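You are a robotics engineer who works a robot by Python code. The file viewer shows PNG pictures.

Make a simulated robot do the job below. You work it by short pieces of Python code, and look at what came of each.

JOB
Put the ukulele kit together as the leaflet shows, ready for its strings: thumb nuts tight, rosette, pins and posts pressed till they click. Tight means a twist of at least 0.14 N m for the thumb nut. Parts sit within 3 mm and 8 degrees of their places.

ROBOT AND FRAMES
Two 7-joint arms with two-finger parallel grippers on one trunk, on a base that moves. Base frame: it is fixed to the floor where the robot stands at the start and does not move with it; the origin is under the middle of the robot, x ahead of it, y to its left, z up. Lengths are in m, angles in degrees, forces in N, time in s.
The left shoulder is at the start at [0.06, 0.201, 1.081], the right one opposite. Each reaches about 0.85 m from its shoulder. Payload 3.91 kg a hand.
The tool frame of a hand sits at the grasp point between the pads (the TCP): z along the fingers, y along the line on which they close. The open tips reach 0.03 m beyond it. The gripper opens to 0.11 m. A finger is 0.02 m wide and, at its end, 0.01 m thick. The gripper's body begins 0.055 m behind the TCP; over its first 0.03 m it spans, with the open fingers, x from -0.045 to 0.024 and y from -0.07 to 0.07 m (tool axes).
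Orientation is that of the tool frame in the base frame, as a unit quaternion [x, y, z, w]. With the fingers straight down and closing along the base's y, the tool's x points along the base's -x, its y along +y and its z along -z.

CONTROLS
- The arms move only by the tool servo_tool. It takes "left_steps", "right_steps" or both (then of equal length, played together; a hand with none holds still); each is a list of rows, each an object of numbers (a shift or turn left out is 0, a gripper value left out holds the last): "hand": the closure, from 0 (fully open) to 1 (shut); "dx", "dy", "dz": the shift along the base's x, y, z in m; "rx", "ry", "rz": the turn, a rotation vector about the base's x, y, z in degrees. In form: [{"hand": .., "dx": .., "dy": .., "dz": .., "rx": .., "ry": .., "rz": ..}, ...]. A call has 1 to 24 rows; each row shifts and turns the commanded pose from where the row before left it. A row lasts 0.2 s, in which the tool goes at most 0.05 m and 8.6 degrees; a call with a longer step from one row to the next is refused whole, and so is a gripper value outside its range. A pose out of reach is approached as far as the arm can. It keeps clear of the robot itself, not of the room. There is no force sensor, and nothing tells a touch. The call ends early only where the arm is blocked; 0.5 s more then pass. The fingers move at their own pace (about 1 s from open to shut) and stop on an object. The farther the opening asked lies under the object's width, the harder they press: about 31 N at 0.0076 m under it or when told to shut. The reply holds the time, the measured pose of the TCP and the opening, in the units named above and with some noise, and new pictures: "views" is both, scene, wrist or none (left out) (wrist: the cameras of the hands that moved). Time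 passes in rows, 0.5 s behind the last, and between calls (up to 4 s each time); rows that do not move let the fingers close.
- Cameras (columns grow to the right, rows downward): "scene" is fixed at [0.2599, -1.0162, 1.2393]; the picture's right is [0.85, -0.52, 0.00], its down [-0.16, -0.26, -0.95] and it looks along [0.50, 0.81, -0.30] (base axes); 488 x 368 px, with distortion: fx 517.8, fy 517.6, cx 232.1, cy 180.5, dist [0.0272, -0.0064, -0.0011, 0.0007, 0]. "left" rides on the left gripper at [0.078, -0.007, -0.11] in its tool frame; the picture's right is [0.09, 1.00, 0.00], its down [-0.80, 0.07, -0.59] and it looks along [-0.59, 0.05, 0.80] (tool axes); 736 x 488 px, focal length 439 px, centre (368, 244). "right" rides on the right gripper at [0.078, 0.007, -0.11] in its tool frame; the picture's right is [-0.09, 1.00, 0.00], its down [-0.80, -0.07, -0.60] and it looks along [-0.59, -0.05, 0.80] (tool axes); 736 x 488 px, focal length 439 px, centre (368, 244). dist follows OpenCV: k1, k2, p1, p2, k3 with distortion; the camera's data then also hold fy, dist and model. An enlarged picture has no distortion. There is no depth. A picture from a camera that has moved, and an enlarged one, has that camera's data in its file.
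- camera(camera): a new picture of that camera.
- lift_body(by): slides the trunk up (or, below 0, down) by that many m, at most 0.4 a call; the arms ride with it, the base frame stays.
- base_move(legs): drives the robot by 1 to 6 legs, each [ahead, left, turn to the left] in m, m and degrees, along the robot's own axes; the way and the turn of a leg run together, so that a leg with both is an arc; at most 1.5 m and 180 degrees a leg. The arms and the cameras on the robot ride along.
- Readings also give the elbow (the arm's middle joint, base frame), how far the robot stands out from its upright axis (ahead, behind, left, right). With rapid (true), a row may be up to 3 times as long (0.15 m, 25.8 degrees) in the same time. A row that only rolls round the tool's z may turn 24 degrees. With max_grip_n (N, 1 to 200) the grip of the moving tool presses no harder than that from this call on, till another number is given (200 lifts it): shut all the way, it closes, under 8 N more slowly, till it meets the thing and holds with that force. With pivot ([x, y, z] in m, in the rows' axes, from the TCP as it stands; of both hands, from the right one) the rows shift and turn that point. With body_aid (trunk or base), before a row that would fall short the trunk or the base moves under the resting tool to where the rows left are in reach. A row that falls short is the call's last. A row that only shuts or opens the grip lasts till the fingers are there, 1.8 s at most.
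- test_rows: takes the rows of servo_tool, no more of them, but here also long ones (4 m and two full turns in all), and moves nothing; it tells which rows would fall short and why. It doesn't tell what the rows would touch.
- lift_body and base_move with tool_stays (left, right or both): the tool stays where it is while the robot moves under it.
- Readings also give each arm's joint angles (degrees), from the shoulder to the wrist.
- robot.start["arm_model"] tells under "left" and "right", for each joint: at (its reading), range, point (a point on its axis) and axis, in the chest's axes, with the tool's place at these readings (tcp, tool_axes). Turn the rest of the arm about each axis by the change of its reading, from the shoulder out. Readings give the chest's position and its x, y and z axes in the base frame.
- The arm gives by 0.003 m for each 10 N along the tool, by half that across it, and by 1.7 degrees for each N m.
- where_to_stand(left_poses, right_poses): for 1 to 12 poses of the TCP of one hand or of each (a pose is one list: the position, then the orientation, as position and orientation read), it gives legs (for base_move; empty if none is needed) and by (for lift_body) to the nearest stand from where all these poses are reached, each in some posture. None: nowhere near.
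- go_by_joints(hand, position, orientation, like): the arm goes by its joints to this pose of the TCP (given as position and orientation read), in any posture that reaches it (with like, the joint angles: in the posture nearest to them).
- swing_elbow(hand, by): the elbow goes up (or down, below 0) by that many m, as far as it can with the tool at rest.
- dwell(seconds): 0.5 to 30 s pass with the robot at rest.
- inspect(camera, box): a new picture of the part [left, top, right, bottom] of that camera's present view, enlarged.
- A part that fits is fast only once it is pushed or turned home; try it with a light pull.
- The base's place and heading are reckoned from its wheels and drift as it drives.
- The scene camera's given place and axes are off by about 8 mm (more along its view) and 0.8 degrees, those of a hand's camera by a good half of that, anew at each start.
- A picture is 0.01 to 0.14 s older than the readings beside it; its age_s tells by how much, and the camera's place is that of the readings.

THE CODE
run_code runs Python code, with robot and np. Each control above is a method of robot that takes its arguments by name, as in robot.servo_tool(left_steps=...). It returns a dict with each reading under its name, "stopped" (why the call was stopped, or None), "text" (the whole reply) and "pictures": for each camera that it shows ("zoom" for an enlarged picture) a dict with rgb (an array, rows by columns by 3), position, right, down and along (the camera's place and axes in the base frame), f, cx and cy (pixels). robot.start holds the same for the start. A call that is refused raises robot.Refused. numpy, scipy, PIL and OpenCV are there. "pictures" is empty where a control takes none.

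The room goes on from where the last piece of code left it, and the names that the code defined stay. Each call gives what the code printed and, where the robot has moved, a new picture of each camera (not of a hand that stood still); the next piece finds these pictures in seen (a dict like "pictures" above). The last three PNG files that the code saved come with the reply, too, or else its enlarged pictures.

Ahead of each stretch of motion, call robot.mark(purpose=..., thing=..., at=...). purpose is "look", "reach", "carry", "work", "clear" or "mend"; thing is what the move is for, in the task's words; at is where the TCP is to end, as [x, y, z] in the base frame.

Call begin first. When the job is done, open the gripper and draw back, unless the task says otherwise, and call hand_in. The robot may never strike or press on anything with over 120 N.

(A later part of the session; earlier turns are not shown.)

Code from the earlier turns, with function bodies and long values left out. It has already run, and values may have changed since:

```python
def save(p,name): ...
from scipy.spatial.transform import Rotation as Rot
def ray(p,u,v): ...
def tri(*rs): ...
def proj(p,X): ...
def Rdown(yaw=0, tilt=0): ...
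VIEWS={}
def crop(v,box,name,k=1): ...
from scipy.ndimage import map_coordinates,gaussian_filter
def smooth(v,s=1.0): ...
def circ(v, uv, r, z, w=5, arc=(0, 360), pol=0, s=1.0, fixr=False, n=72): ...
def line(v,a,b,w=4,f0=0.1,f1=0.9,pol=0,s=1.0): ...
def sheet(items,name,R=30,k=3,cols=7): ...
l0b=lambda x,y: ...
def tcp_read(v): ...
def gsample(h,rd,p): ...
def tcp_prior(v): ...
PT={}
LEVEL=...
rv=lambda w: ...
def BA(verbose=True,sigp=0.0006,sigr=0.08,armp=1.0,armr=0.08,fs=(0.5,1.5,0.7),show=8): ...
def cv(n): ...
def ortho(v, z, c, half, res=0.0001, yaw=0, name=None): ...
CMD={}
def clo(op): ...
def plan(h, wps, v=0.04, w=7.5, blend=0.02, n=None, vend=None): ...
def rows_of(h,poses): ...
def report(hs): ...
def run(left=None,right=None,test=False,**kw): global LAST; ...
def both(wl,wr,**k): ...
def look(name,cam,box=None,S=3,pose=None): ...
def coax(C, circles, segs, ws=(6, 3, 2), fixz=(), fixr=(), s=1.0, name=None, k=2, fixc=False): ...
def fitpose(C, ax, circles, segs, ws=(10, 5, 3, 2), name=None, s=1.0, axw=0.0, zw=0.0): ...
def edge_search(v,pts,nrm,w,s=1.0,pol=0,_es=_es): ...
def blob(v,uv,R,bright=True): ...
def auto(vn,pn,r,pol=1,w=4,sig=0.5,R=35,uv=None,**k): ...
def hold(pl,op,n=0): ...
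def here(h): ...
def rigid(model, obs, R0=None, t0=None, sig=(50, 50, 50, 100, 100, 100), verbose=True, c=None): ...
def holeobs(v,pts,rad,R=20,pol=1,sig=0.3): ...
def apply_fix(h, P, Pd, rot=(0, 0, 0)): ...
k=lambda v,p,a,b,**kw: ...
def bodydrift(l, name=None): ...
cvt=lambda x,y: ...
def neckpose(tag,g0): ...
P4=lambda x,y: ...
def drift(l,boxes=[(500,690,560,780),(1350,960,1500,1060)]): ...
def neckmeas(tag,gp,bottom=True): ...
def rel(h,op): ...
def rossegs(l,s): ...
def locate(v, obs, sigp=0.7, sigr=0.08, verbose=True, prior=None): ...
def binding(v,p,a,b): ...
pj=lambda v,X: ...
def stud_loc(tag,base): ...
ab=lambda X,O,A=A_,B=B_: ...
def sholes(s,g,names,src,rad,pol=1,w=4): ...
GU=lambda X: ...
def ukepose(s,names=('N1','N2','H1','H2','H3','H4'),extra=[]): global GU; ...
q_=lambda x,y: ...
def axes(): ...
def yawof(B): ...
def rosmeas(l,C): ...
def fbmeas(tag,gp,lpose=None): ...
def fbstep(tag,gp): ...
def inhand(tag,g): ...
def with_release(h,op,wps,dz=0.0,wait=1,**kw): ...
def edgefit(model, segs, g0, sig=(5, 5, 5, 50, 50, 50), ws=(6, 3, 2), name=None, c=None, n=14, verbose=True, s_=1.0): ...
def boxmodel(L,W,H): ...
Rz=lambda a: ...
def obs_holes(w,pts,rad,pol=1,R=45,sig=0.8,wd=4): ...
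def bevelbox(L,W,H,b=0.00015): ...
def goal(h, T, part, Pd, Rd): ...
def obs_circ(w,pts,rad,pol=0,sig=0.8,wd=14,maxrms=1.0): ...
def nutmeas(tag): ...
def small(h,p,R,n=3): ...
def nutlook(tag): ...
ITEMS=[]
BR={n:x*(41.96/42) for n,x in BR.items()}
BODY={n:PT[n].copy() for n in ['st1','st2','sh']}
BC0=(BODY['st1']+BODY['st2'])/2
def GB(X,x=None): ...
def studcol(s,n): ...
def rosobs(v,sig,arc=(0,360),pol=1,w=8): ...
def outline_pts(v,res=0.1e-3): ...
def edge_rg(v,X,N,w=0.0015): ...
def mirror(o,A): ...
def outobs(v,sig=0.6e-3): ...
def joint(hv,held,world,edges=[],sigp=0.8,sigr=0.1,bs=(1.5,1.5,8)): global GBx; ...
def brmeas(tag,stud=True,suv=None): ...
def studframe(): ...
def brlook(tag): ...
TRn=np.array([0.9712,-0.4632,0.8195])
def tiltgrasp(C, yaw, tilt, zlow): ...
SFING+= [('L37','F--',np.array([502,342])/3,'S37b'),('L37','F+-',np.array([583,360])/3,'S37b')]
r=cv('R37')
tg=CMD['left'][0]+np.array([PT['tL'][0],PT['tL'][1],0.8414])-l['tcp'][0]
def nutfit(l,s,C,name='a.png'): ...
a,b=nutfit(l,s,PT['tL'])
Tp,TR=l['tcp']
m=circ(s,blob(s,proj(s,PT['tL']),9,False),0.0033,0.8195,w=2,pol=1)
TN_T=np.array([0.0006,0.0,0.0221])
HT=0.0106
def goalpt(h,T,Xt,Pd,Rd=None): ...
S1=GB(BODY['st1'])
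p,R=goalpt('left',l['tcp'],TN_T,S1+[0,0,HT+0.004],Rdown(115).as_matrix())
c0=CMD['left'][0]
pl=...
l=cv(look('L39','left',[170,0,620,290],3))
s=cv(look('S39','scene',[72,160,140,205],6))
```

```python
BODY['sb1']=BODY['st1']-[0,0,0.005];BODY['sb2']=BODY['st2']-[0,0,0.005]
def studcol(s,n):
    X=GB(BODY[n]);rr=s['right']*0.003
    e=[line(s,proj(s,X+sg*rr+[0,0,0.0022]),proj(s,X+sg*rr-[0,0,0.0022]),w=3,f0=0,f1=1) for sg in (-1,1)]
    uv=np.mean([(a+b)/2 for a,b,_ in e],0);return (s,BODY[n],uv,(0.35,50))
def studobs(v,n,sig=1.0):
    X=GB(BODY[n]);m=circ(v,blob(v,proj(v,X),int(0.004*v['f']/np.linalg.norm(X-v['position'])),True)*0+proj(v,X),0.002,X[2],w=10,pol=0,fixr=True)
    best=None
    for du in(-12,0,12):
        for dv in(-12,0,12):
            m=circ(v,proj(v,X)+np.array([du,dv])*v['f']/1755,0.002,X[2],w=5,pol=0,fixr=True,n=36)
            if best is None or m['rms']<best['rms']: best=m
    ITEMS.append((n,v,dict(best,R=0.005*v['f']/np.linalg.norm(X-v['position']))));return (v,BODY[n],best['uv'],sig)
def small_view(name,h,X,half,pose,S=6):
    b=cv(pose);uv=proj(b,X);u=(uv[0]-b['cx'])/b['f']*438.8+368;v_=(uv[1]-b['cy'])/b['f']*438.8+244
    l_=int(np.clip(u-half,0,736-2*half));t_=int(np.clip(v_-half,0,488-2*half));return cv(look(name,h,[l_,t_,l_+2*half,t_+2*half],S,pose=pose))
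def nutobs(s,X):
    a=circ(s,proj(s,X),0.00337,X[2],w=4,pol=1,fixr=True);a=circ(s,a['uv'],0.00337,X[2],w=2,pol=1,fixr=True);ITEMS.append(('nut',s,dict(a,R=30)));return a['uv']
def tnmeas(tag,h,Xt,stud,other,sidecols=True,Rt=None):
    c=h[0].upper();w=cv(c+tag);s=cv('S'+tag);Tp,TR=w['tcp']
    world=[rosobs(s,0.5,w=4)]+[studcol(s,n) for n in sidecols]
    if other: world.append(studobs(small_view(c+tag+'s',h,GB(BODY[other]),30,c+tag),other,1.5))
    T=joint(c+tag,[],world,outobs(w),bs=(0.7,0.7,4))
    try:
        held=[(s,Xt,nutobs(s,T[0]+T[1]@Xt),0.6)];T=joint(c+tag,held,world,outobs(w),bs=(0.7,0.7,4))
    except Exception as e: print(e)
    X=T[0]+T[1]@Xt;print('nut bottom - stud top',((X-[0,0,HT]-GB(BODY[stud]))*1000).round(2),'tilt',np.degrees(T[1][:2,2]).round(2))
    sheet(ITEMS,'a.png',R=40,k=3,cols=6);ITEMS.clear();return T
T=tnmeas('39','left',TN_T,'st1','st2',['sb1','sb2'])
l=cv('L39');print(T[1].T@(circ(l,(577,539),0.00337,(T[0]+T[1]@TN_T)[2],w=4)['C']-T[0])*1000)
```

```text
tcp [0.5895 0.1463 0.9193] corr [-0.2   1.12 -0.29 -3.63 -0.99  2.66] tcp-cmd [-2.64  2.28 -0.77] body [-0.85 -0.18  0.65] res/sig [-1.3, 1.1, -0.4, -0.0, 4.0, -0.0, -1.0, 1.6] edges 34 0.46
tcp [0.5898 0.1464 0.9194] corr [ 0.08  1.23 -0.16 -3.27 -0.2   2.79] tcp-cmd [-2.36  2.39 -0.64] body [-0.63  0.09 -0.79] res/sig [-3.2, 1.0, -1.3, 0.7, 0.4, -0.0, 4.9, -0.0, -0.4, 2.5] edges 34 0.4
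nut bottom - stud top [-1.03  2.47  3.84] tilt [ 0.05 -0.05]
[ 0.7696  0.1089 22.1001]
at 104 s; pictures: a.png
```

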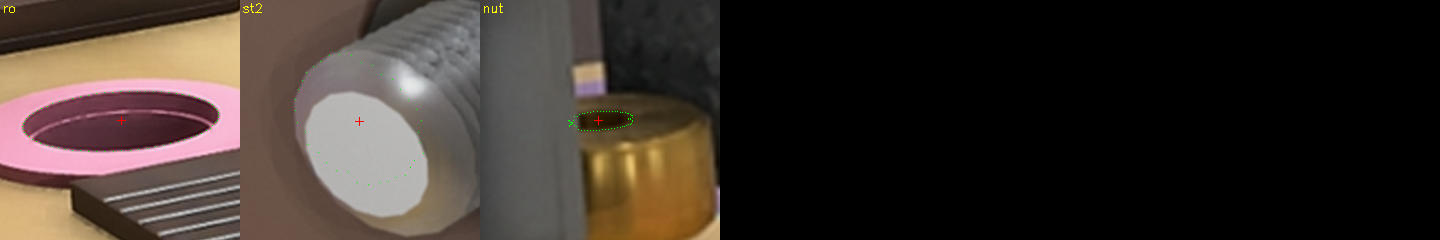

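```python
def hough(v,X,r,rng=0.003,arc=(0,360),pol=0,step=None):
    px=np.linalg.norm(X-v['position'])/v['f'];step=step or max(px*1.5,0.00012);im=smooth(v,max(1.0,0.8*step/px) if step/px>1.6 else 1.0)
    arcs=[arc] if not hasattr(arc[0],'__len__') else arc
    th=np.radians(np.concatenate([np.linspace(a,b,max(6,int((b-a)/8)),endpoint=False) for a,b in arcs]));U=np.stack([np.cos(th),np.sin(th),0*th],1)
    p0=proj(v,X+r*U);t=proj(v,X+r*U+1e-5*np.cross([0,0,1],U))-p0;t/=np.linalg.norm(t,axis=1)[:,None];nr=np.stack([t[:,1],-t[:,0]],1);nr*=np.sign(((p0-proj(v,X))*nr).sum(1))[:,None]
    gs=np.arange(-rng,rng+1e-9,step);G=np.stack(np.meshgrid(gs,gs,[0]),-1).reshape(-1,3);P=proj(v,X+G[:,None]+r*U);d=max(1.5,step/px)
    sm=lambda Q:np.stack([map_coordinates(im[...,c],[Q[...,1],Q[...,0]],order=1,mode='nearest') for c in range(3)],-1)
    D=sm(P+nr*d)-sm(P-nr*d);g=np.linalg.norm(D,axis=-1)
    if pol: g=g*(np.sign(D.sum(-1))==pol)
    return X+G[np.sqrt(g).mean(1).argmax()]
def cfit(v,X,r,rng=0.003,arc=(0,360),pol=0,fixr=True,lab=''):
    C=hough(v,X,r,rng,arc,pol);m=circ(v,proj(v,C),r,X[2],w=3,arc=arc,pol=pol,fixr=fixr);ITEMS.append((lab,v,dict(m,R=max(14,2.0*r*v['f']/np.linalg.norm(X-v['position'])))));return m
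def studobs(v,n,sig=1.0): return (v,BODY[n],cfit(v,GB(BODY[n]),0.002,lab=n)['uv'],sig)
GBx=np.array([-0.88,-0.3,0.0])
l=cv('L39');s=cv('S39');ws=cv('L39s')
world=[rosobs(s,0.5,w=4),studcol(s,'sb1'),studobs(ws,'st2',1.5)]
T=joint('L39',[],world,outobs(l),bs=(0.7,0.7,4));l=cv('L39')
ST,syaw=studframe();PH={}
for n in ['p1','p2','p3','p4']:
    X=ST+Rz(syaw)@BR[n];X[2]=0.8735;a=cfit(l,X,0.003,arc=(0,360) if n!='p1' else (-60,100),lab=n);b=cfit(s,X,0.00295,rng=0.002,pol=1,lab=n);t=tri(ray(l,*a['uv']),ray(s,*b['uv']));print(n,t,ab(t[0],ST));PH[n]=t[0]
print('nut bottom - stud top',((T[0]+T[1]@TN_T-[0,0,HT]-GB(BODY['st1']))*1000).round(2))
X=T[0]+T[1]@TN_T;m=cfit(s,X,0.00945,arc=(-120,90),lab='nut top');print(m['uv'],proj(s,X))
sheet(ITEMS,'a.png',R=40,k=3,cols=6);ITEMS.clear()
```

```text
tcp [0.59   0.1455 0.9198] corr [ 0.26  0.32  0.22 -0.63  0.16  0.36] tcp-cmd [-2.18  1.48 -0.25] body [-0.74 -0.07  1.88] res/sig [-0.5, 0.8, 0.3, -0.0, -0.3, 0.2] edges 34 0.21
p1 (array([0.6123, 0.1525, 0.8735]), [0.01, 0.01]) [-20.23   8.21  -9.4 ]
p2 (array([0.6262, 0.1531, 0.8735]), [0.06, 0.06]) [-6.33  8.13 -9.36]
p3 (array([0.6402, 0.1537, 0.8735]), [0.07, 0.07]) [ 7.64  8.07 -9.38]
p4 (array([0.6541, 0.1544, 0.8735]), [0.08, 0.08]) [21.59  8.01 -9.35]
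nut bottom - stud top [-0.75  1.89  4.23]
[105.0176  84.1298] [104.7243  84.2196]
at 104 s; pictures: a.png
```

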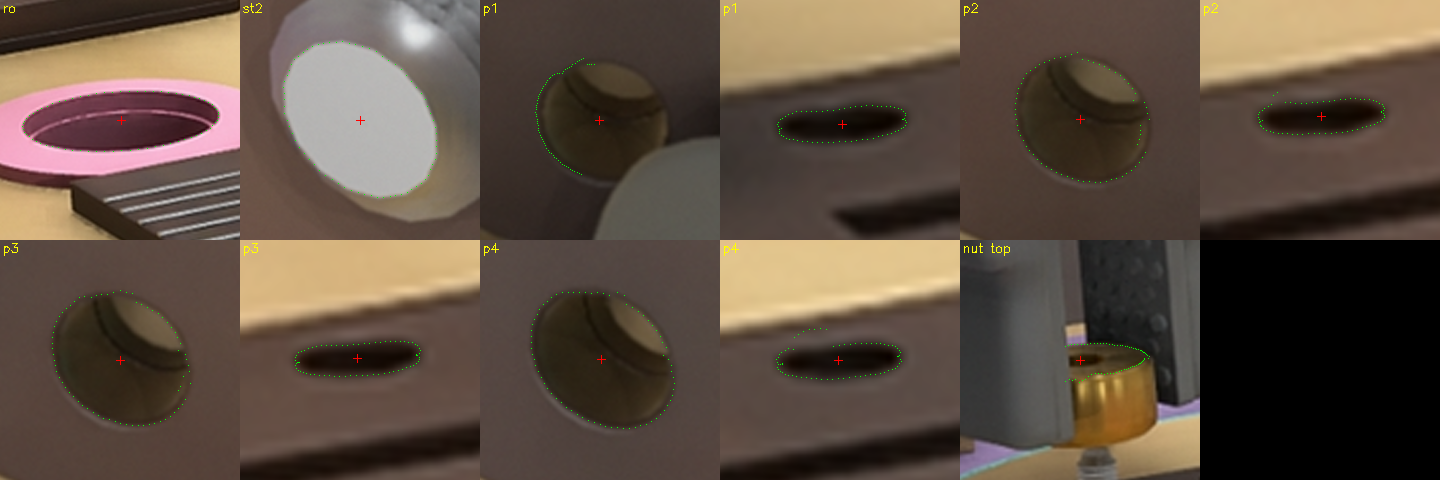

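```python
for n in PH: BODY[n]=(PH[n]-BC0-[GBx[0]*1e-3,GBx[1]*1e-3,0])@rv([0,0,GBx[2]])+BC0
def tnm(tag,h,Xt,stud,other,pins=('p2','p3','p4'),zn=None,box=None):
    c=h[0].upper();w=cv(look(c+tag,h,box or [100,0,600,290],2));s=cv(look('S'+tag,'scene',[78,165,140,203],6))
    world=[rosobs(s,0.5,w=4)]
    if other: world.append(studobs(small_view(c+tag+'s',h,GB(BODY[other]),24,c+tag),other,1.5))
    for n in pins:
        m=cfit(s,GB(BODY[n]),0.00295,rng=0.0015,pol=1,lab=n);world.append((s,BODY[n],m['uv'],0.3))
    T=joint(c+tag,[],world,outobs(w),bs=(0.7,0.7,4))
    X=T[0]+T[1]@Xt;print('nut bottom - stud top',((X-[0,0,HT]-GB(BODY[stud]))*1000).round(2),'tilt',np.degrees(T[1][:2,2]).round(2))
    sheet(ITEMS,'a.png',R=40,k=3,cols=6);ITEMS.clear();crop(s,[0,0,372,228],'b.png',3);return T
p,R=goalpt('left',T,TN_T,GB(BODY['st1'])+[0,0,HT+0.0003]);print(p-CMD['left'][0])
run(left=small('left',p,R))
T=tnm('40','left',TN_T,'st1','st2')
```

```text
[ 0.0008 -0.0019 -0.0039]
t 104.5 left [0.5914, 0.1431, 0.9151] read-cmd mm [-1.5  1.  -1. ] deg [ 0.35 -0.07 -0.2 ] open 0.0189 q [-43.1, 35.5, -37.2, 123.7, 1.5, 30.6, 124.4]
tcp [0.5917 0.1436 0.9161] corr [ 0.18 -0.02  0.54 -0.75  0.69  0.24] tcp-cmd [-1.25  1.47 -0.04] body [-0.55  0.11  2.28] res/sig [-0.1, 0.8, -0.5, 0.1, 0.1, -0.2, -0.0, -0.1, -0.1, -0.0] edges 42 0.23
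nut bottom - stud top [ 0.72 -0.14  0.51] tilt [-0.03  0.16]
at 105 s; pictures: scene, left, a.png, b.png
```

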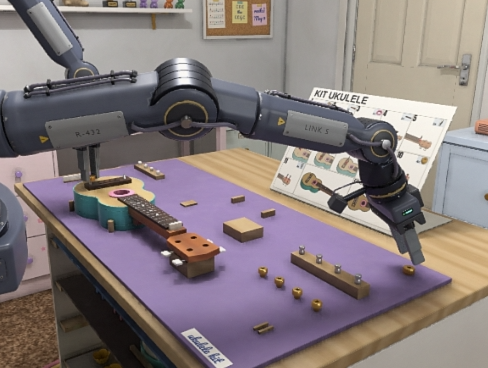

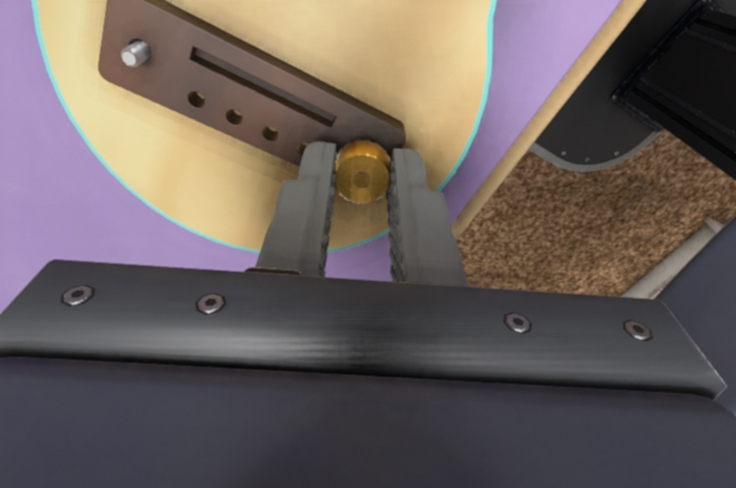

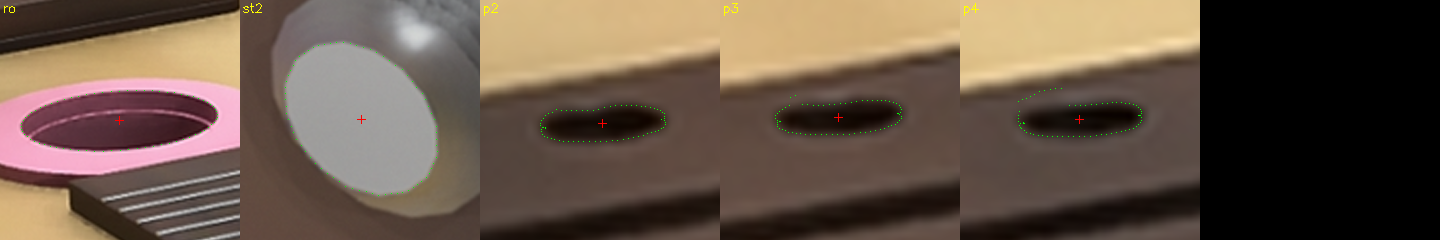

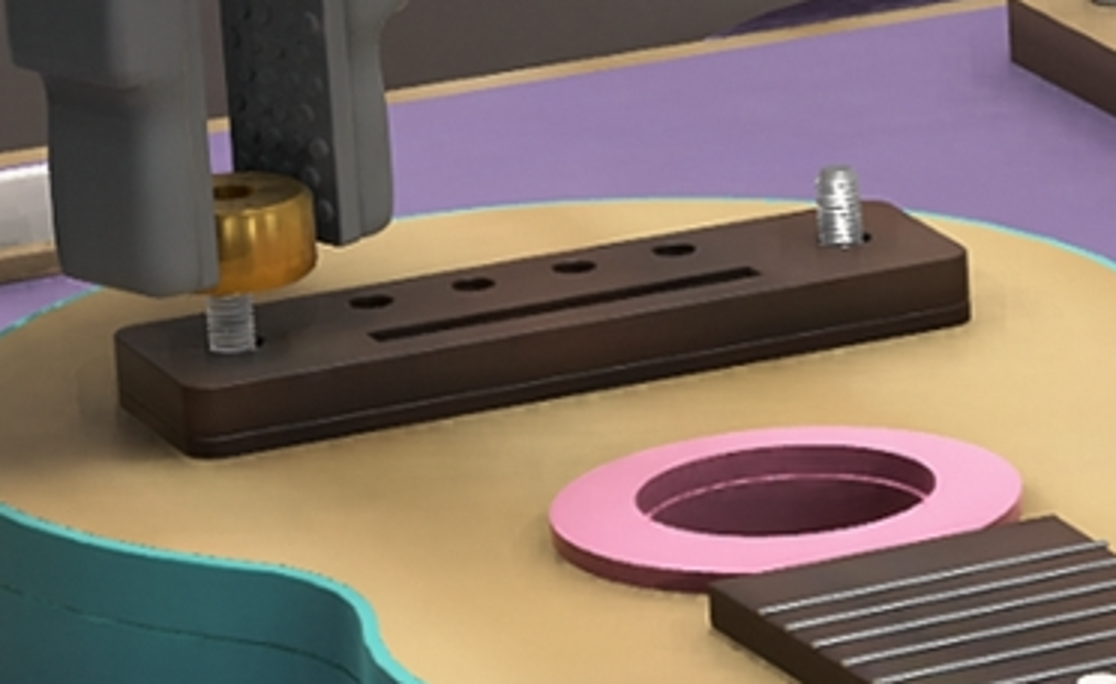

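```python
c0=CMD['left'][0];R=CMD['left'][1];g=CMD['left'][2];d=np.array([-0.0005,0.0001,0])
run(left=[(c0+d,R,g),(c0+d+[0,0,-0.0015],R,g),(c0+d+[0,0,-0.0035],R,g)])
T=tnm('41','left',TN_T,'st1','st2')
l=cv(look('L41n','left',[300,110,420,230],6,pose='L41'));l['tcp']=T;VIEWS['L41n']['tcp']=T;l=cv('L41n')
m=cfit(l,T[0]+T[1]@TN_T,0.00337,rng=0.001);print(T[1].T@(m['C']-T[0])*1000);ITEMS.clear();save(l,'c.png')
```

```text
t 105.5 left [0.5897, 0.1438, 0.9115] read-cmd mm [-2.7  1.6 -1.1] deg [ 0.35 -0.07 -0.29] open 0.0189 q [-42.7, 36.0, -36.9, 124.0, 1.7, 29.7, 124.2]
tcp [0.5906 0.1437 0.9122] corr [ 0.16 -0.52 -0.43 -1.37  0.77  0.3 ] tcp-cmd [-1.82  1.42 -0.46] body [-0.54  0.17  2.13] res/sig [-0.2, 0.7, -0.4, 0.2, 0.3, -0.3, 0.1, -0.3, -0.3, -0.1] edges 41 0.25
nut bottom - stud top [-0.38 -0.15 -3.41] tilt [-0.06  0.19]
[ 0.6654  0.0568 22.0998]
at 106 s; pictures: scene, left, a.png, b.png, c.png
```

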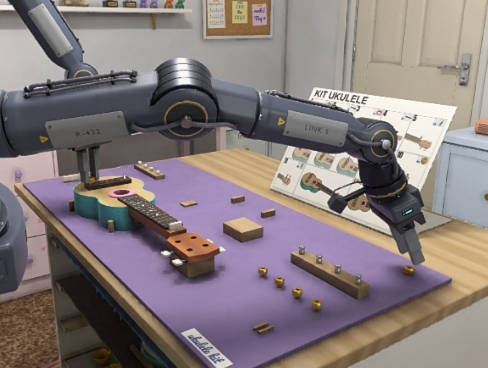

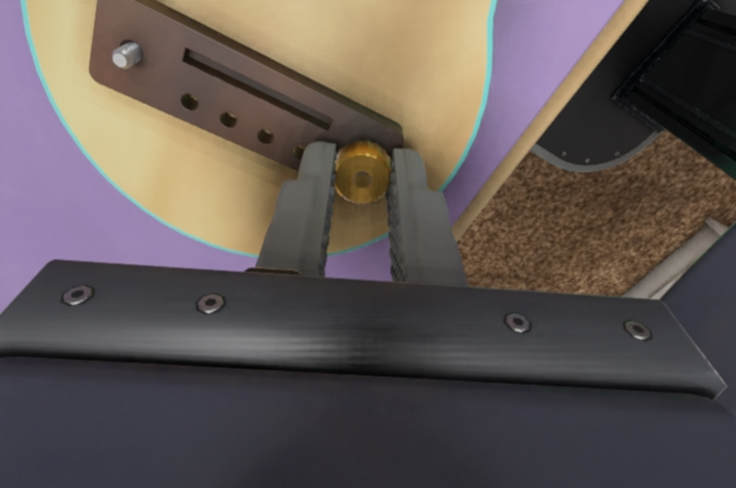

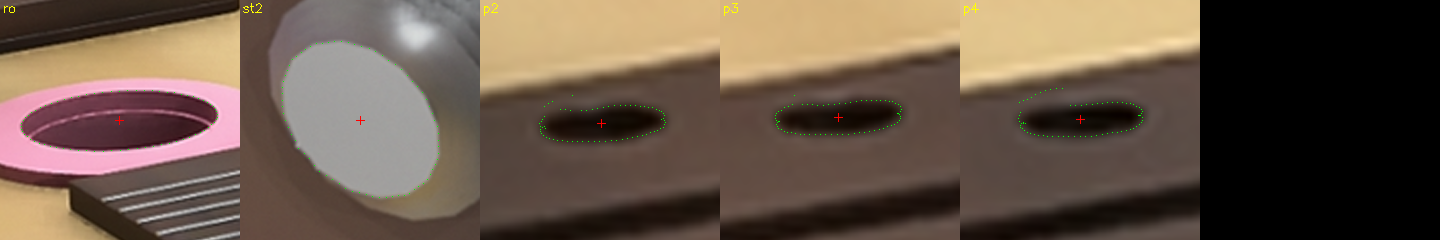

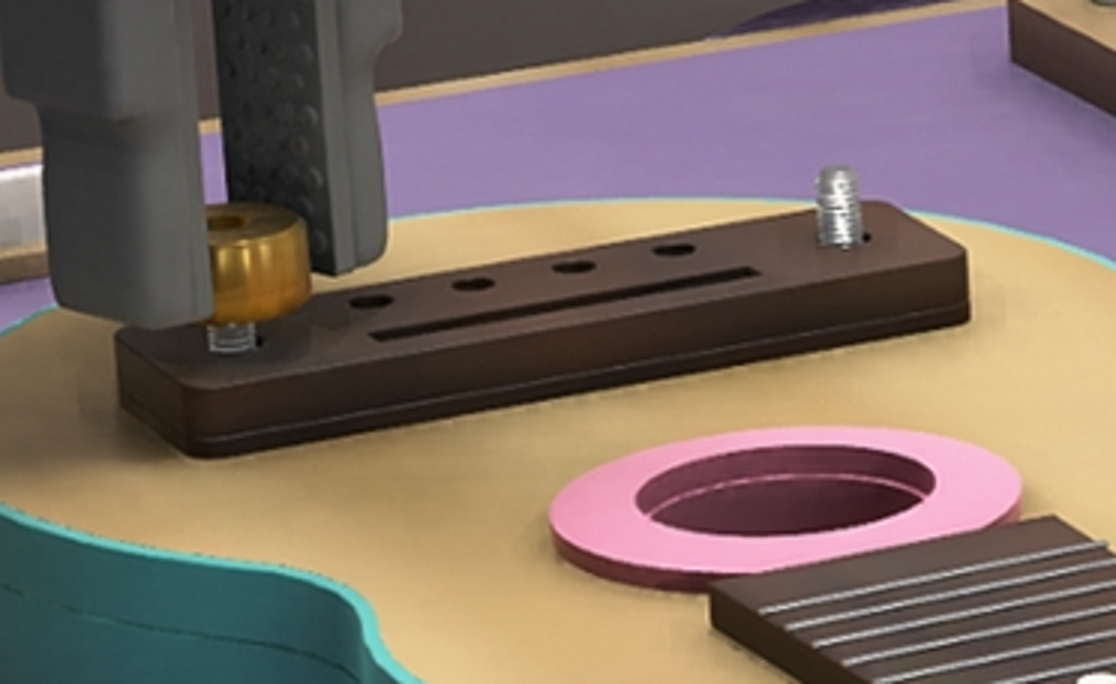

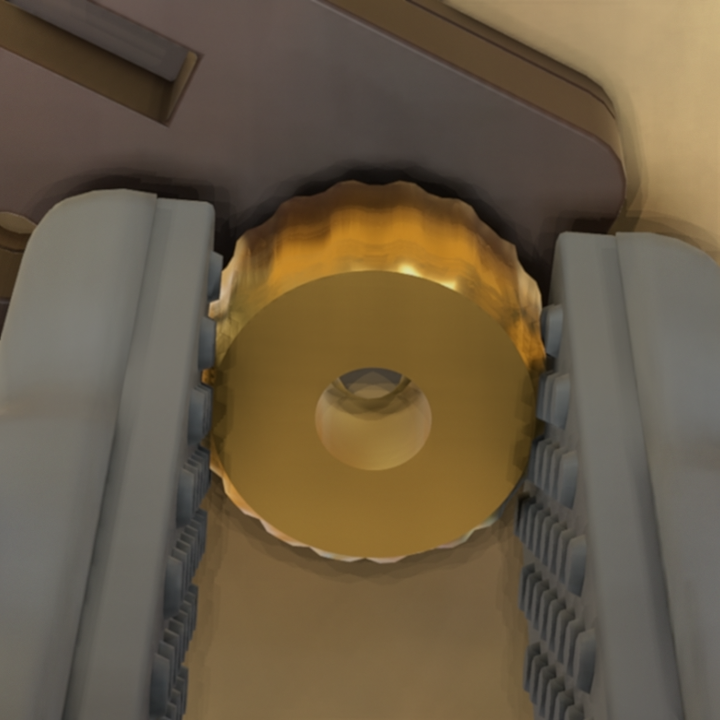

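```python
c0=CMD['left'][0]
robot.mark(purpose='work',thing='thumb nut',at=(c0+[0,0,-0.006]).tolist())
run(left=plan('left',[(c0+[0.0001,0,-0.003],None,None)],v=0.002))
T=tnm('42','left',TN_T,'st1','st2')
def nutz(s,stud,zg):
    best=None;C=GB(BODY[stud])
    X=np.r_[C[:2],zg];m=cfit(s,X,0.00945,rng=0.004,arc=(-120,90),lab='nut');o,d=ray(s,*m['uv']);t=np.dot((C-o)[:2],d[:2])/np.dot(d[:2],d[:2]);ITEMS.clear()
    z=(o+t*d)[2];print('nut bottom above bridge mm %.2f'%((z-HT-0.8735)*1000));return z
for tg_,zg in [('41',0.8901),('42',0.888)]: nutz(cv('S'+tg_),'st1',zg)
```

```text
t 106.4 left [0.5905, 0.1436, 0.9108] read-cmd mm [-2.   1.4  1.2] deg [ 0.48  0.12 -0.2 ] open 0.0189 q [-42.4, 36.4, -36.7, 124.0, 1.9, 29.4, 124.1]
tcp [0.5906 0.1436 0.9105] corr [-0.26 -0.1   0.39 -1.03  0.55  0.35] tcp-cmd [-1.92  1.34  0.83] body [-0.76 -0.05  3.68] res/sig [-0.4, 0.7, -0.4, 0.2, 0.5, -0.3, -0.0, -0.3, -0.2, -0.2] edges 40 0.2
nut bottom - stud top [-0.2   0.08 -5.12] tilt [-0.17  0.29]
nut bottom above bridge mm 6.01
nut bottom above bridge mm 4.32
at 106 s; pictures: scene, a.png, b.png
```

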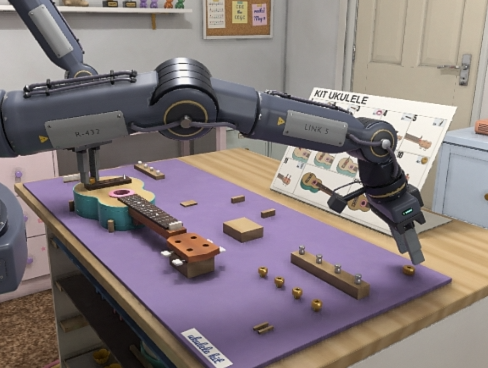

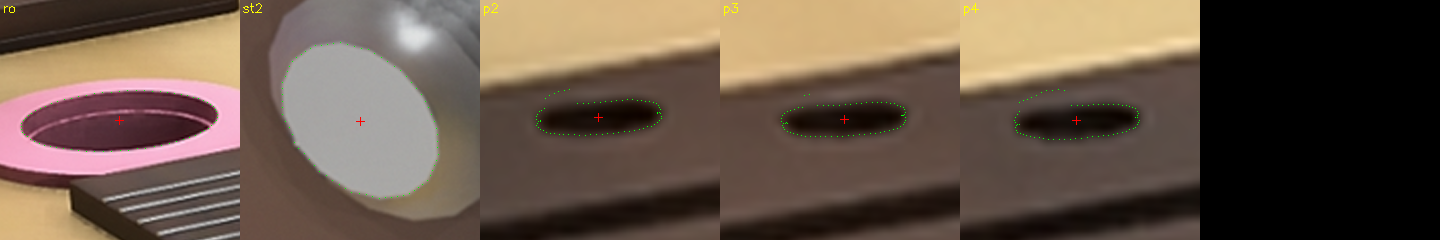

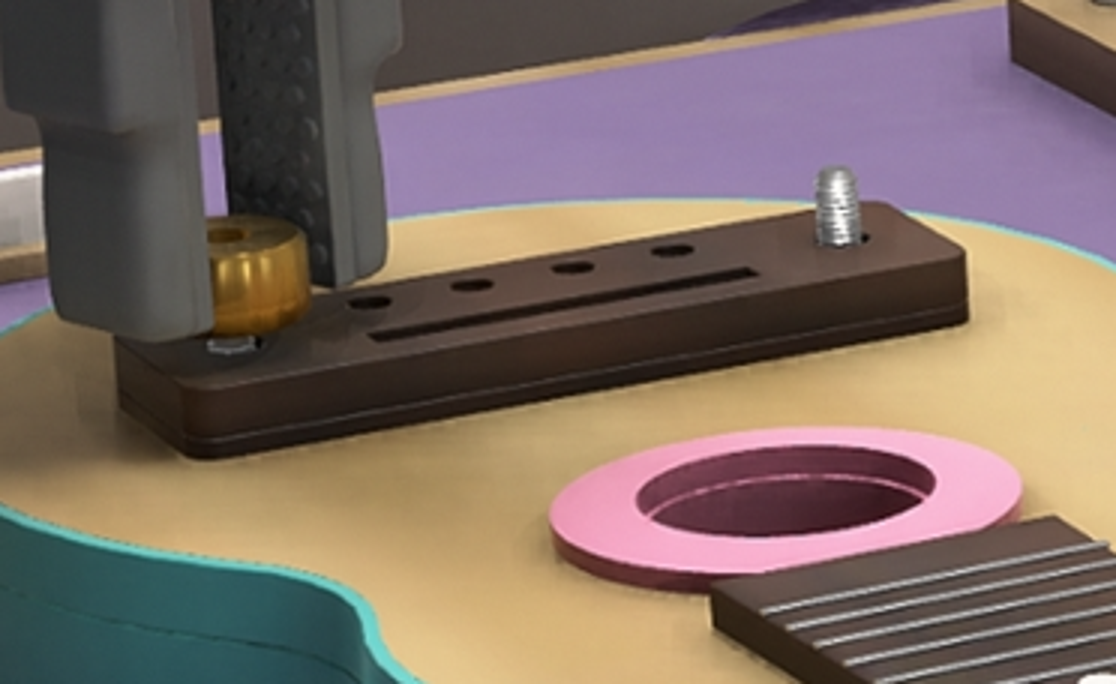

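```python
import inspect as _i
def roll(h,deg,feed=0.0,e=(0,0,0),g=None,step=23.5,ease=True):
    # deg>0: clockwise seen from above (about the tool's +z); feed>0: down
    p0,R0,g0=CMD[h];e=np.array(e,float);n=int(np.ceil(abs(deg)/step+(1 if ease else 0)))
    w=np.ones(n)
    if ease and n>2: w[0]=w[-1]=0.5
    f=np.cumsum(w)/w.sum();out=[]
    for x in f:
        R=R0*Rot.from_euler('z',deg*x,degrees=True);out.append((p0+R0.apply(e)-R.apply(e)-[0,0,feed*x],R,g0 if g is None else clo(g)))
    return out
pl=roll('left',282,0.001,e=(0.0006,0,0))
run(left=pl,test=True)
robot.mark(purpose='work',thing='thumb nut',at=[float(x) for x in pl[-1][0]])
try:
    run(left=pl)
except robot.Refused as ex:
    print('refused',ex)
s=cv(look('S76','scene',[78,165,140,203],6));z=nutz(s,'st1',0.887);crop(s,[0,0,372,228],'b.png',3)
```

```text
13 every row is in reach
t 109.4 left [0.5903, 0.1429, 0.9087] read-cmd mm [-1.9  1.3  0.1] deg [ 0.31  0.09 -0.25] open 0.0189 q [11.7, 34.2, 28.6, 124.1, -54.4, 45.2, -107.5]
nut bottom above bridge mm 4.19
at 109 s; pictures: scene, left, b.png
```

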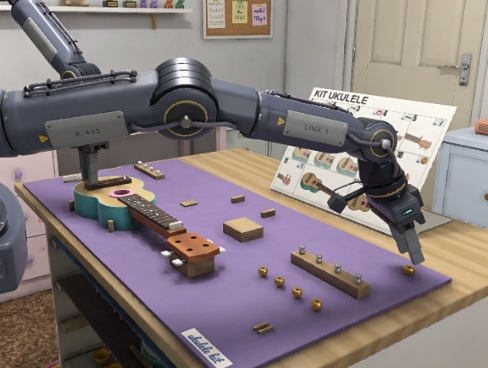

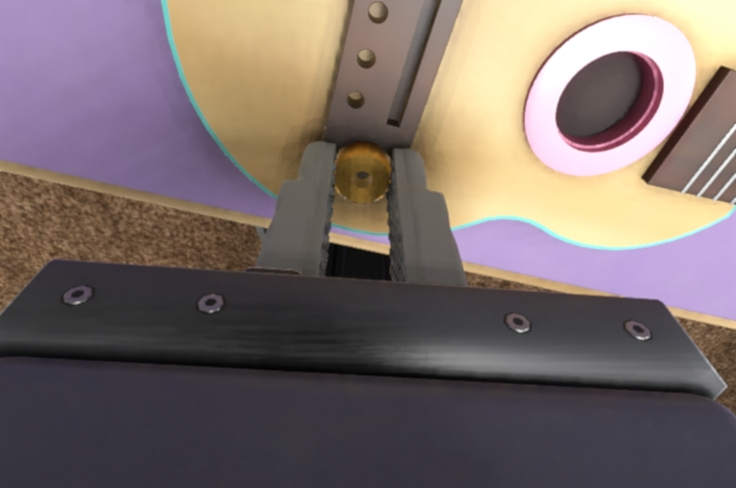

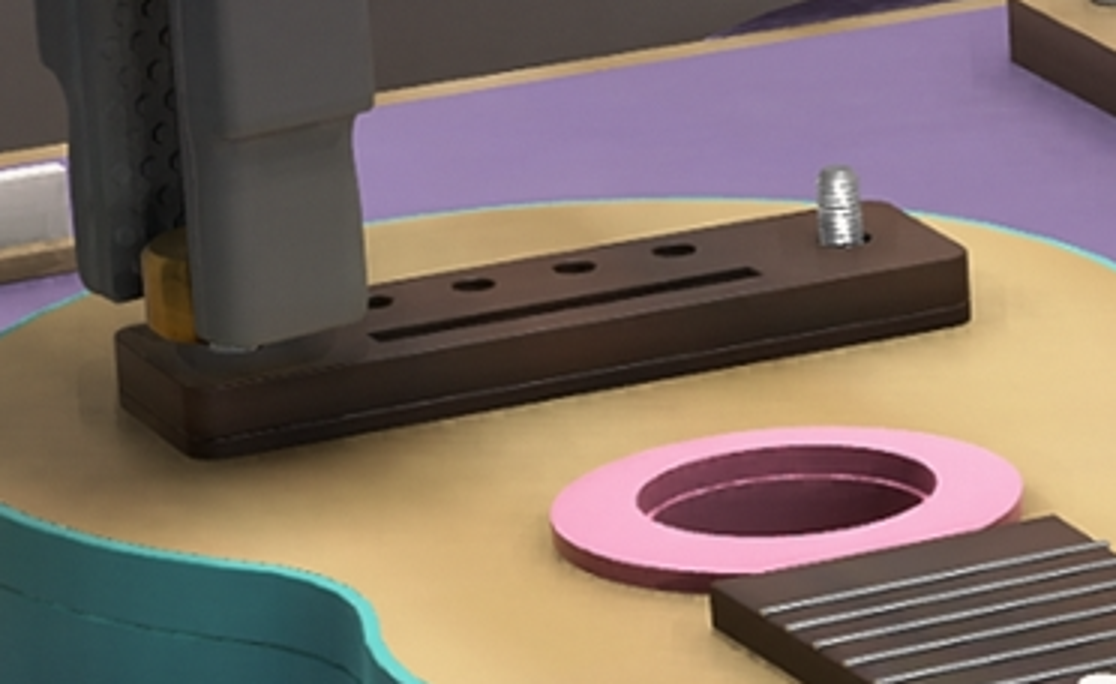

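```python
print([k for k in VIEWS][-14:])
from PIL import Image
ks=[k for k in VIEWS if k.startswith('S')][-2:]
ims=[Image.fromarray(VIEWS[k]['rgb'][30:150,20:140]).resize((840,840),Image.BICUBIC) for k in ks]
W=Image.new('RGB',(1680,840));[W.paste(im,(840*i,0)) for i,im in enumerate(ims)];W.save('a.png');print(ks)
```

```text
['L39', 'S39', 'L39s', 'L40', 'S40', 'L40s', 'L41', 'S41', 'L41s', 'L41n', 'L42', 'S42', 'L42s', 'S76']
['S42', 'S76']
at 109 s; pictures: a.png
```

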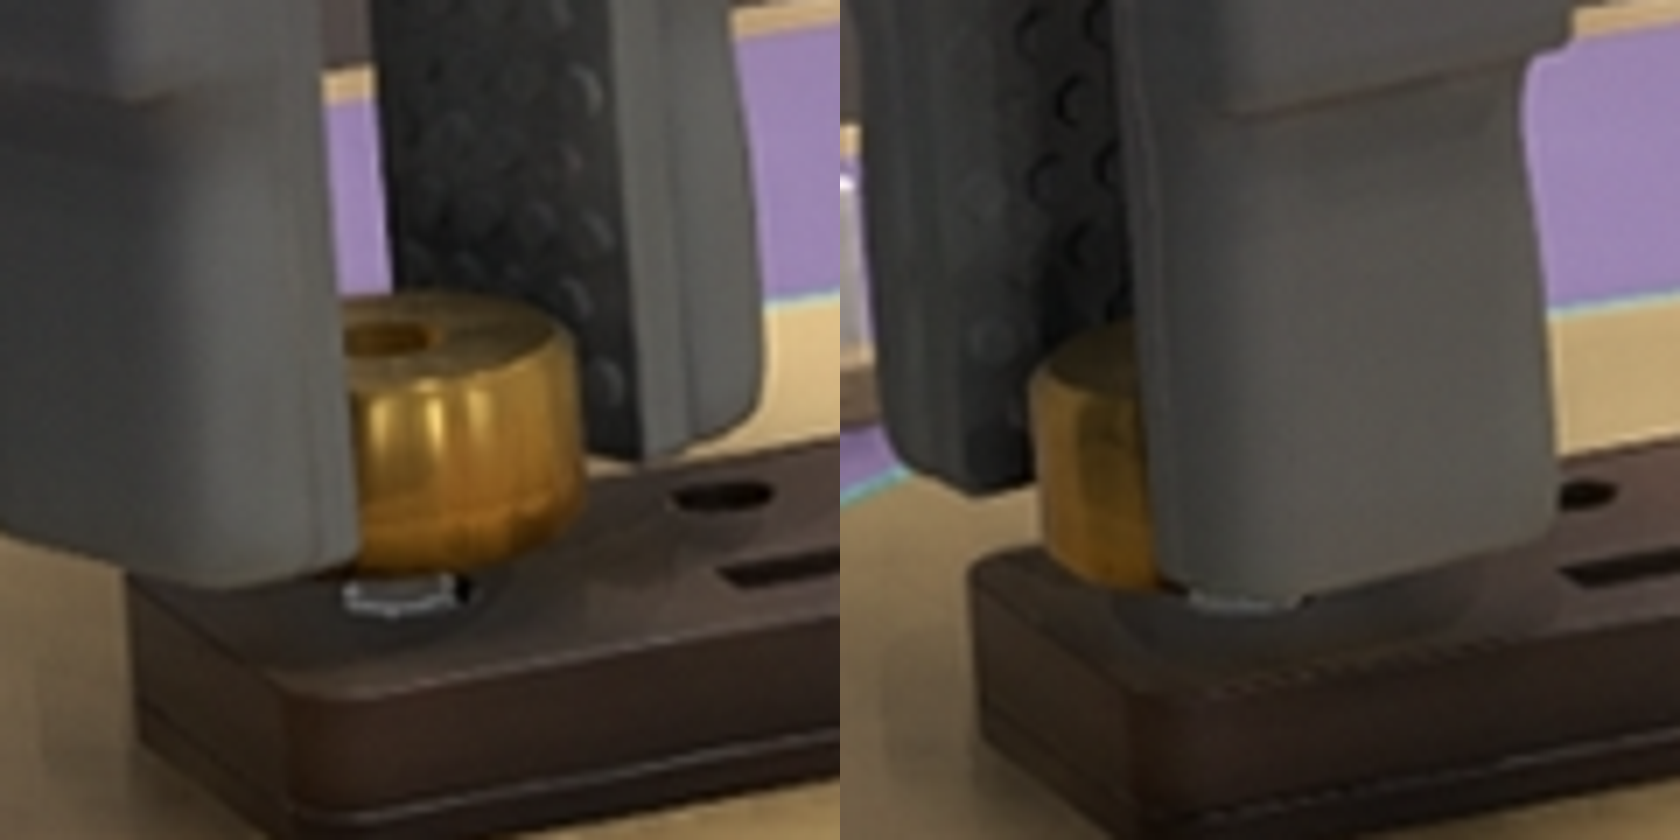

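```python
T=tnm('77','left',TN_T,'st1',None,pins=('p2','p3','p4'))
print(T[0],CMD['left'][0],(T[0]-CMD['left'][0])*1000)
s=cv('S77');m=cfit(s,np.r_[GB(BODY['st1'])[:2],0.8873],0.00945,rng=0.002,arc=(130,230),lab='nut');print(m);sheet(ITEMS,'a.png',R=40,k=6,cols=3);ITEMS.clear()
```

```text
tcp [0.5904 0.1428 0.9097] corr [0.27 0.09 0.68 0.71 0.17 1.49] tcp-cmd [-1.82  1.25  1.01] body [-0.55 -0.11  1.36] res/sig [-0.6, 1.0, 0.4, -0.3, -0.0, -0.1, -0.1, -0.1] edges 36 0.25
nut bottom - stud top [-0.28 -0.05 -5.93] tilt [-0.11  0.26]
[0.5904 0.1428 0.9097] [0.5922 0.1416 0.9086] [-1.8236  1.2461  1.0139]
{'uv': array([74.4902, 79.8219]), 'r': 0.00945, 'C': array([0.5915, 0.1445, 0.8873]), 'rms': 0.10914305891535067, 'e': array([[53.3608, 77.609 ],
       [53.019 , 77.7438],
       [52.7097, 77.9199],
       [52.4239, 78.1155],
       [52.1294, 78.2725],
       [51.8451, 78.4266],
       [51.5944, 78.614 ],
       [51.3584, 78.8019],
       [51.124 , 78.9719],
       [50.9048, 79.1438],
       [50.7153, 79.3345],
       [50.5487, 79.5321],
       [50.3781, 79.7065],
       [50.2195, 79.8774],
       [50.0831, 80.0535],
       [49.9556, 80.2225],
       [49.8207, 80.3745],
       [49.6198, 80.4794],
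       [49.3858, 80.5745],
       [49.0907, 80.66  ],
       [48.7788, 80.7706],
       [48.4257, 80.9085],
       [48.0241, 81.0875],
       [47.6918, 81.3352],
       [47.5174, 81.638 ],
       [47.4107, 81.9667],
       [47.3508, 82.3115],
       [49.6919, 82.0145],
       [49.6348, 82.1785],
       [49.6222, 82.3475],
       [49.645 , 82.5184],
       [49.6718, 82.7062],
       [49.711 , 82.908 ],
       [49.8043, 83.0886],
       [49.9286, 83.2583],
       [50.0694, 83.4274],
       [50.2295, 83.5918],
       [50.4114, 83.7467],
       [50.6037, 83.9055],
       [50.8182, 84.0512],
       [51.0555, 84.179 ],
       [51.3011, 84.3119],
       [51.5557, 84.4501],
       [51.8248, 84.584 ],
       [52.1165, 84.6938],
       [52.4162, 84.8107],
       [52.7233, 84.9375],
       [53.0544, 85.0309],
       [53.3978, 85.1189],
       [53.7629, 85.1712],
       [54.1387, 85.2176],
       [54.5235, 85.2638],
       [54.9197, 85.3009],
       [55.329 , 85.3212],
       [55.7297, 85.4139],
       [56.1388, 85.5169],
       [56.5667, 85.5803],
       [56.9767, 85.7868],
       [57.4275, 85.8383],
       [57.8608, 86.0471],
       [58.3217, 86.1592],
       [58.782 , 86.3431],
       [59.2578, 86.4962],
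       [59.7483, 86.6135],
       [60.2398, 86.8036],
       [60.7596, 86.8242],
       [61.2795, 86.9177],
       [61.8259, 86.7996],
       [62.464 , 85.5637],
       [62.8501, 87.7269],
       [63.3872, 88.1173],
       [63.958 , 88.1007]]), 'curve': array([[53.3747, 77.5793],
       [53.0464, 77.7418],
       [52.7304, 77.9056],
       [52.4272, 78.0706],
       [52.1367, 78.2366],
       [51.8593, 78.4037],
       [51.5951, 78.5716],
       [51.3442, 78.7403],
       [51.1068, 78.9098],
       [50.8831, 79.0798],
       [50.6731, 79.2503],
       [50.477 , 79.4212],
       [50.295 , 79.5924],
       [50.1271, 79.7638],
       [49.9735, 79.9354],
       [49.8343, 80.1069],
       [49.7095, 80.2783],
       [49.5992, 80.4495],
       [49.5035, 80.6203],
       [49.4224, 80.7908],
       [49.3561, 80.9608],
       [49.3046, 81.1301],
       [49.2679, 81.2988],
       [49.246 , 81.4666],
       [49.2389, 81.6336],
       [49.2467, 81.7995],
       [49.2694, 81.9643],
       [49.307 , 82.1279],
       [49.3593, 82.2902],
       [49.4266, 82.4511],
       [49.5086, 82.6106],
       [49.6054, 82.7684],
       [49.7168, 82.9245],
       [49.843 , 83.0789],
       [49.9836, 83.2314],
       [50.1388, 83.3819],
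       [50.3084, 83.5304],
       [50.4924, 83.6767],
       [50.6905, 83.8208],
       [50.9028, 83.9626],
       [51.129 , 84.102 ],
       [51.3691, 84.2389],
       [51.6229, 84.3732],
       [51.8903, 84.5049],
       [52.1711, 84.6339],
       [52.4652, 84.76  ],
       [52.7723, 84.8833],
       [53.0924, 85.0036],
       [53.4252, 85.1208],
       [53.7705, 85.235 ],
       [54.1281, 85.346 ],
       [54.4979, 85.4537],
       [54.8796, 85.5582],
       [55.2729, 85.6593],
       [55.6777, 85.7569],
       [56.0937, 85.8511],
       [56.5206, 85.9417],
       [56.9583, 86.0287],
       [57.4064, 86.112 ],
       [57.8647, 86.1917],
       [58.3329, 86.2676],
       [58.8107, 86.3396],
       [59.2979, 86.4079],
       [59.7941, 86.4722],
       [60.2991, 86.5327],
       [60.8126, 86.5891],
       [61.3342, 86.6416],
       [61.8636, 86.69  ],
       [62.4006, 86.7344],
       [62.9448, 86.7747],
       [63.4958, 86.8108],
       [64.0534, 86.8429]])}
at 109 s; pictures: b.png, a.png
```

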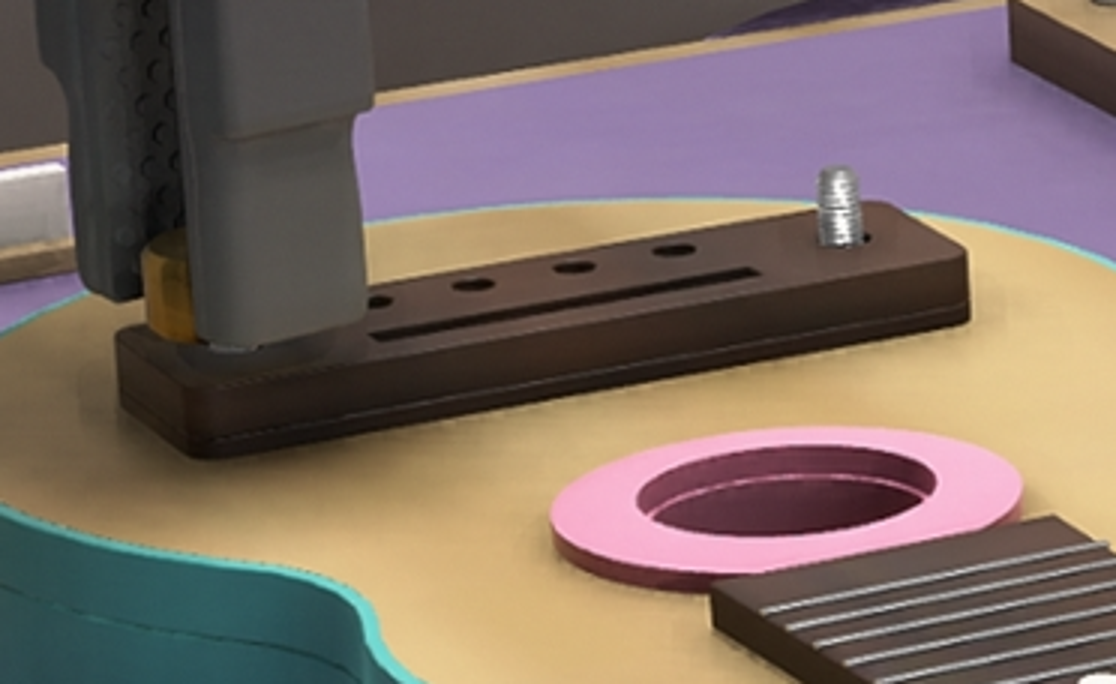

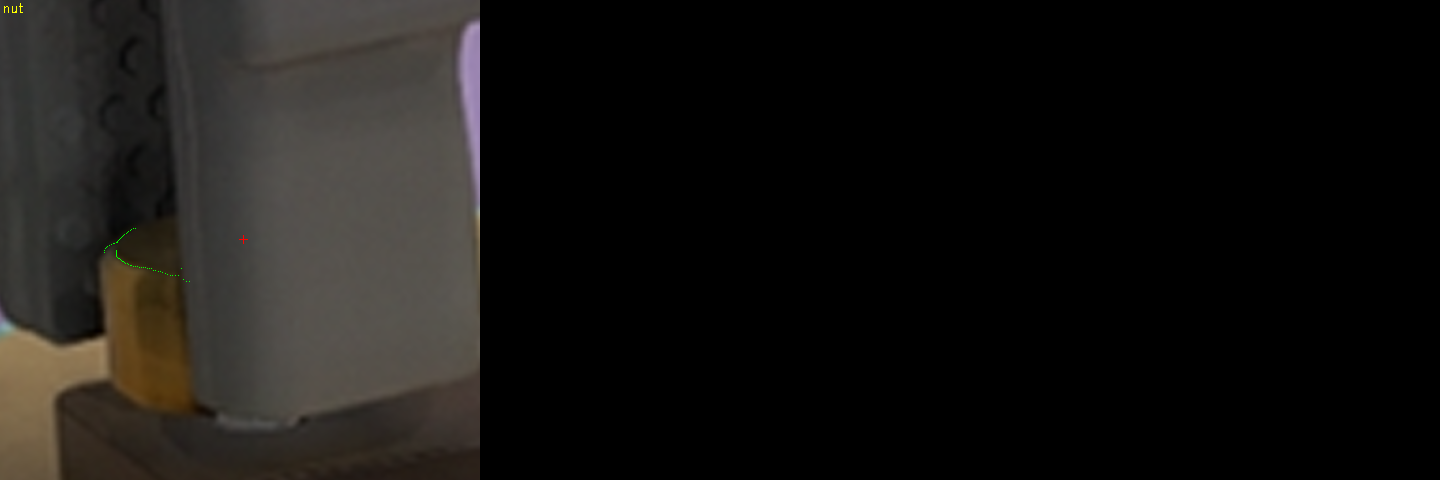

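```python
pl=roll('left',47,0.0001,e=(0.0006,0,0),ease=False)
run(left=hold(pl,0.029))
s=cv(look('S78','scene',[78,165,140,203],6));z=nutz(s,'st1',0.887);crop(s,[0,0,372,228],'b.png',3)
p0,R0,_=CMD['left'];AX1=p0+R0.apply([0.0006,0,0])+[0.0002,0,0];print(AX1)
```

```text
t 110.7 left [0.5922, 0.1428, 0.9091] read-cmd mm [-0.1  0.8  0.6] deg [ 0.13  0.06 -0.07] open 0.029 q [18.2, 36.9, 36.6, 123.9, -59.2, 49.2, -150.8]
nut bottom above bridge mm 3.52
[0.593  0.1417 0.9085]
at 111 s; pictures: scene, left, b.png
```

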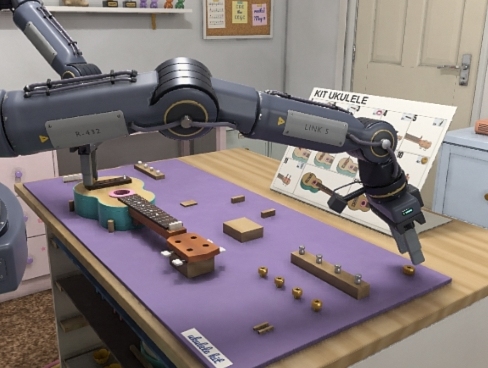

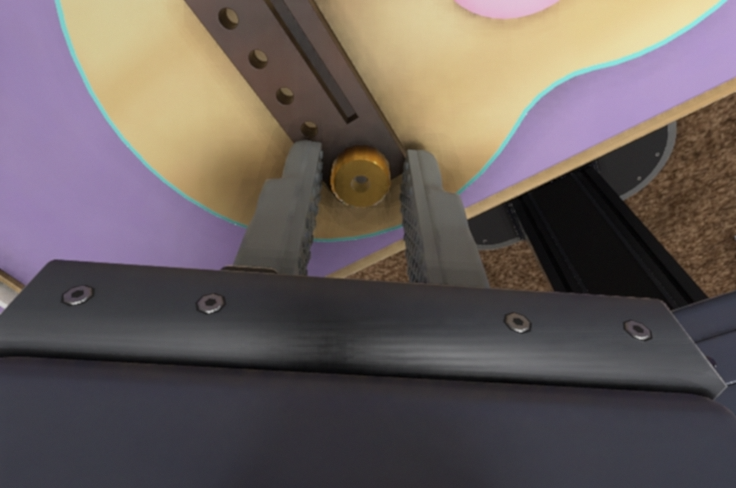

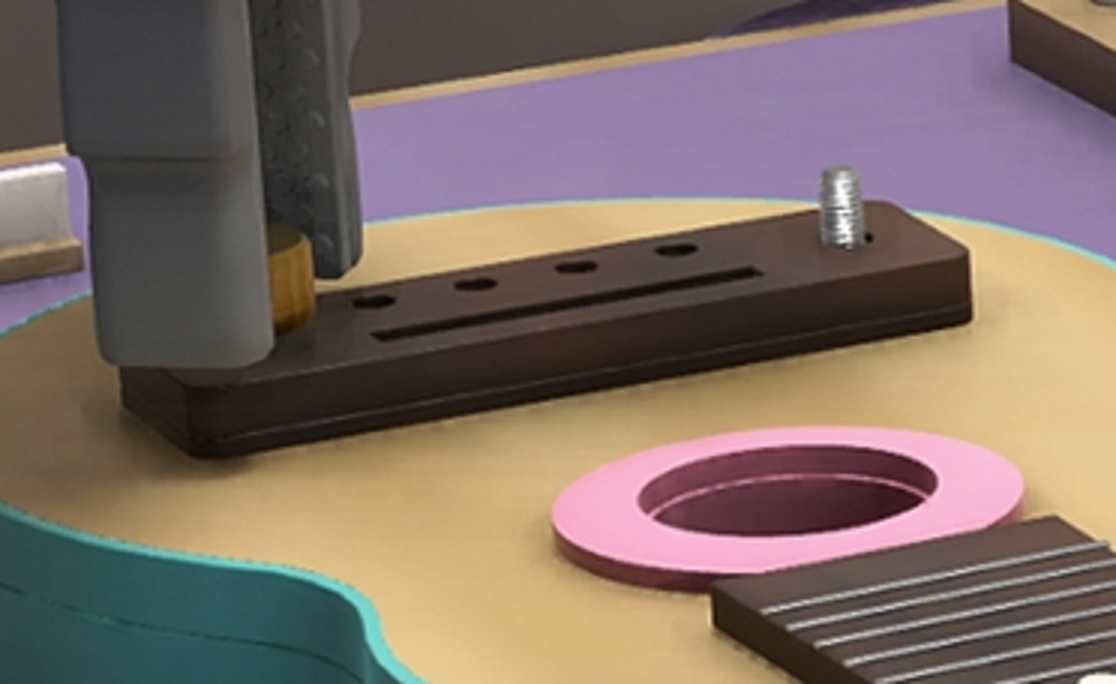

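```python
def roll2(h,deg,pto,g=None,step=23.5):
    p0,R0,g0=CMD[h];n=int(np.ceil(abs(deg)/step+1));w=np.ones(n)
    if n>2: w[0]=w[-1]=0.5
    f=np.cumsum(w)/w.sum()
    return [(p0+(np.array(pto)-p0)*x,R0*Rot.from_euler('z',deg*x,degrees=True),g0 if g is None else clo(g)) for x in f]
pl=roll2('left',-364,AX1+[0,0,0.0012])
run(left=pl,test=True)
run(left=pl)
w=cv(look('L79','left',[290,110,440,240],6));s=cv(look('S79','scene',[78,165,140,203],6));z=nutz(s,'st1',0.887)
def nut_in_tool(w,ztool=0.0221,arc=(0,360)):
    p,R=w['tcp'];X=p+R@[0,0,ztool]
    m=cfit(w,X,0.00945,rng=0.003,arc=arc,fixr=False,lab='top');C=m['C'];h=cfit(w,C,0.00337,rng=0.0008,lab='hole')
    print('r',round(m['r']*1000,2),'top in tool',(R.T@(C-p)*1000).round(2),'hole',(R.T@(h['C']-p)*1000).round(2));return R.T@(C-p)
nut_in_tool(w);sheet(ITEMS,'a.png',R=40,k=3,cols=3);ITEMS.clear();crop(s,[0,0,372,228],'b.png',3);save(w,'c.png')
```

```text
17 every row is in reach
t 114.4 left [0.5899, 0.1432, 0.9105] read-cmd mm [-3.1  1.5  0.8] deg [-0.03  0.35  0.35] open 0.029 q [-48.2, 39.5, -44.5, 123.9, 14.0, 30.3, 148.4]
nut bottom above bridge mm 1.29
r 9.48 top in tool [ 0.42 -0.19 22.1 ] hole [ 0.44 -0.19 22.1 ]
at 114 s; pictures: scene, left, a.png, b.png, c.png
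```

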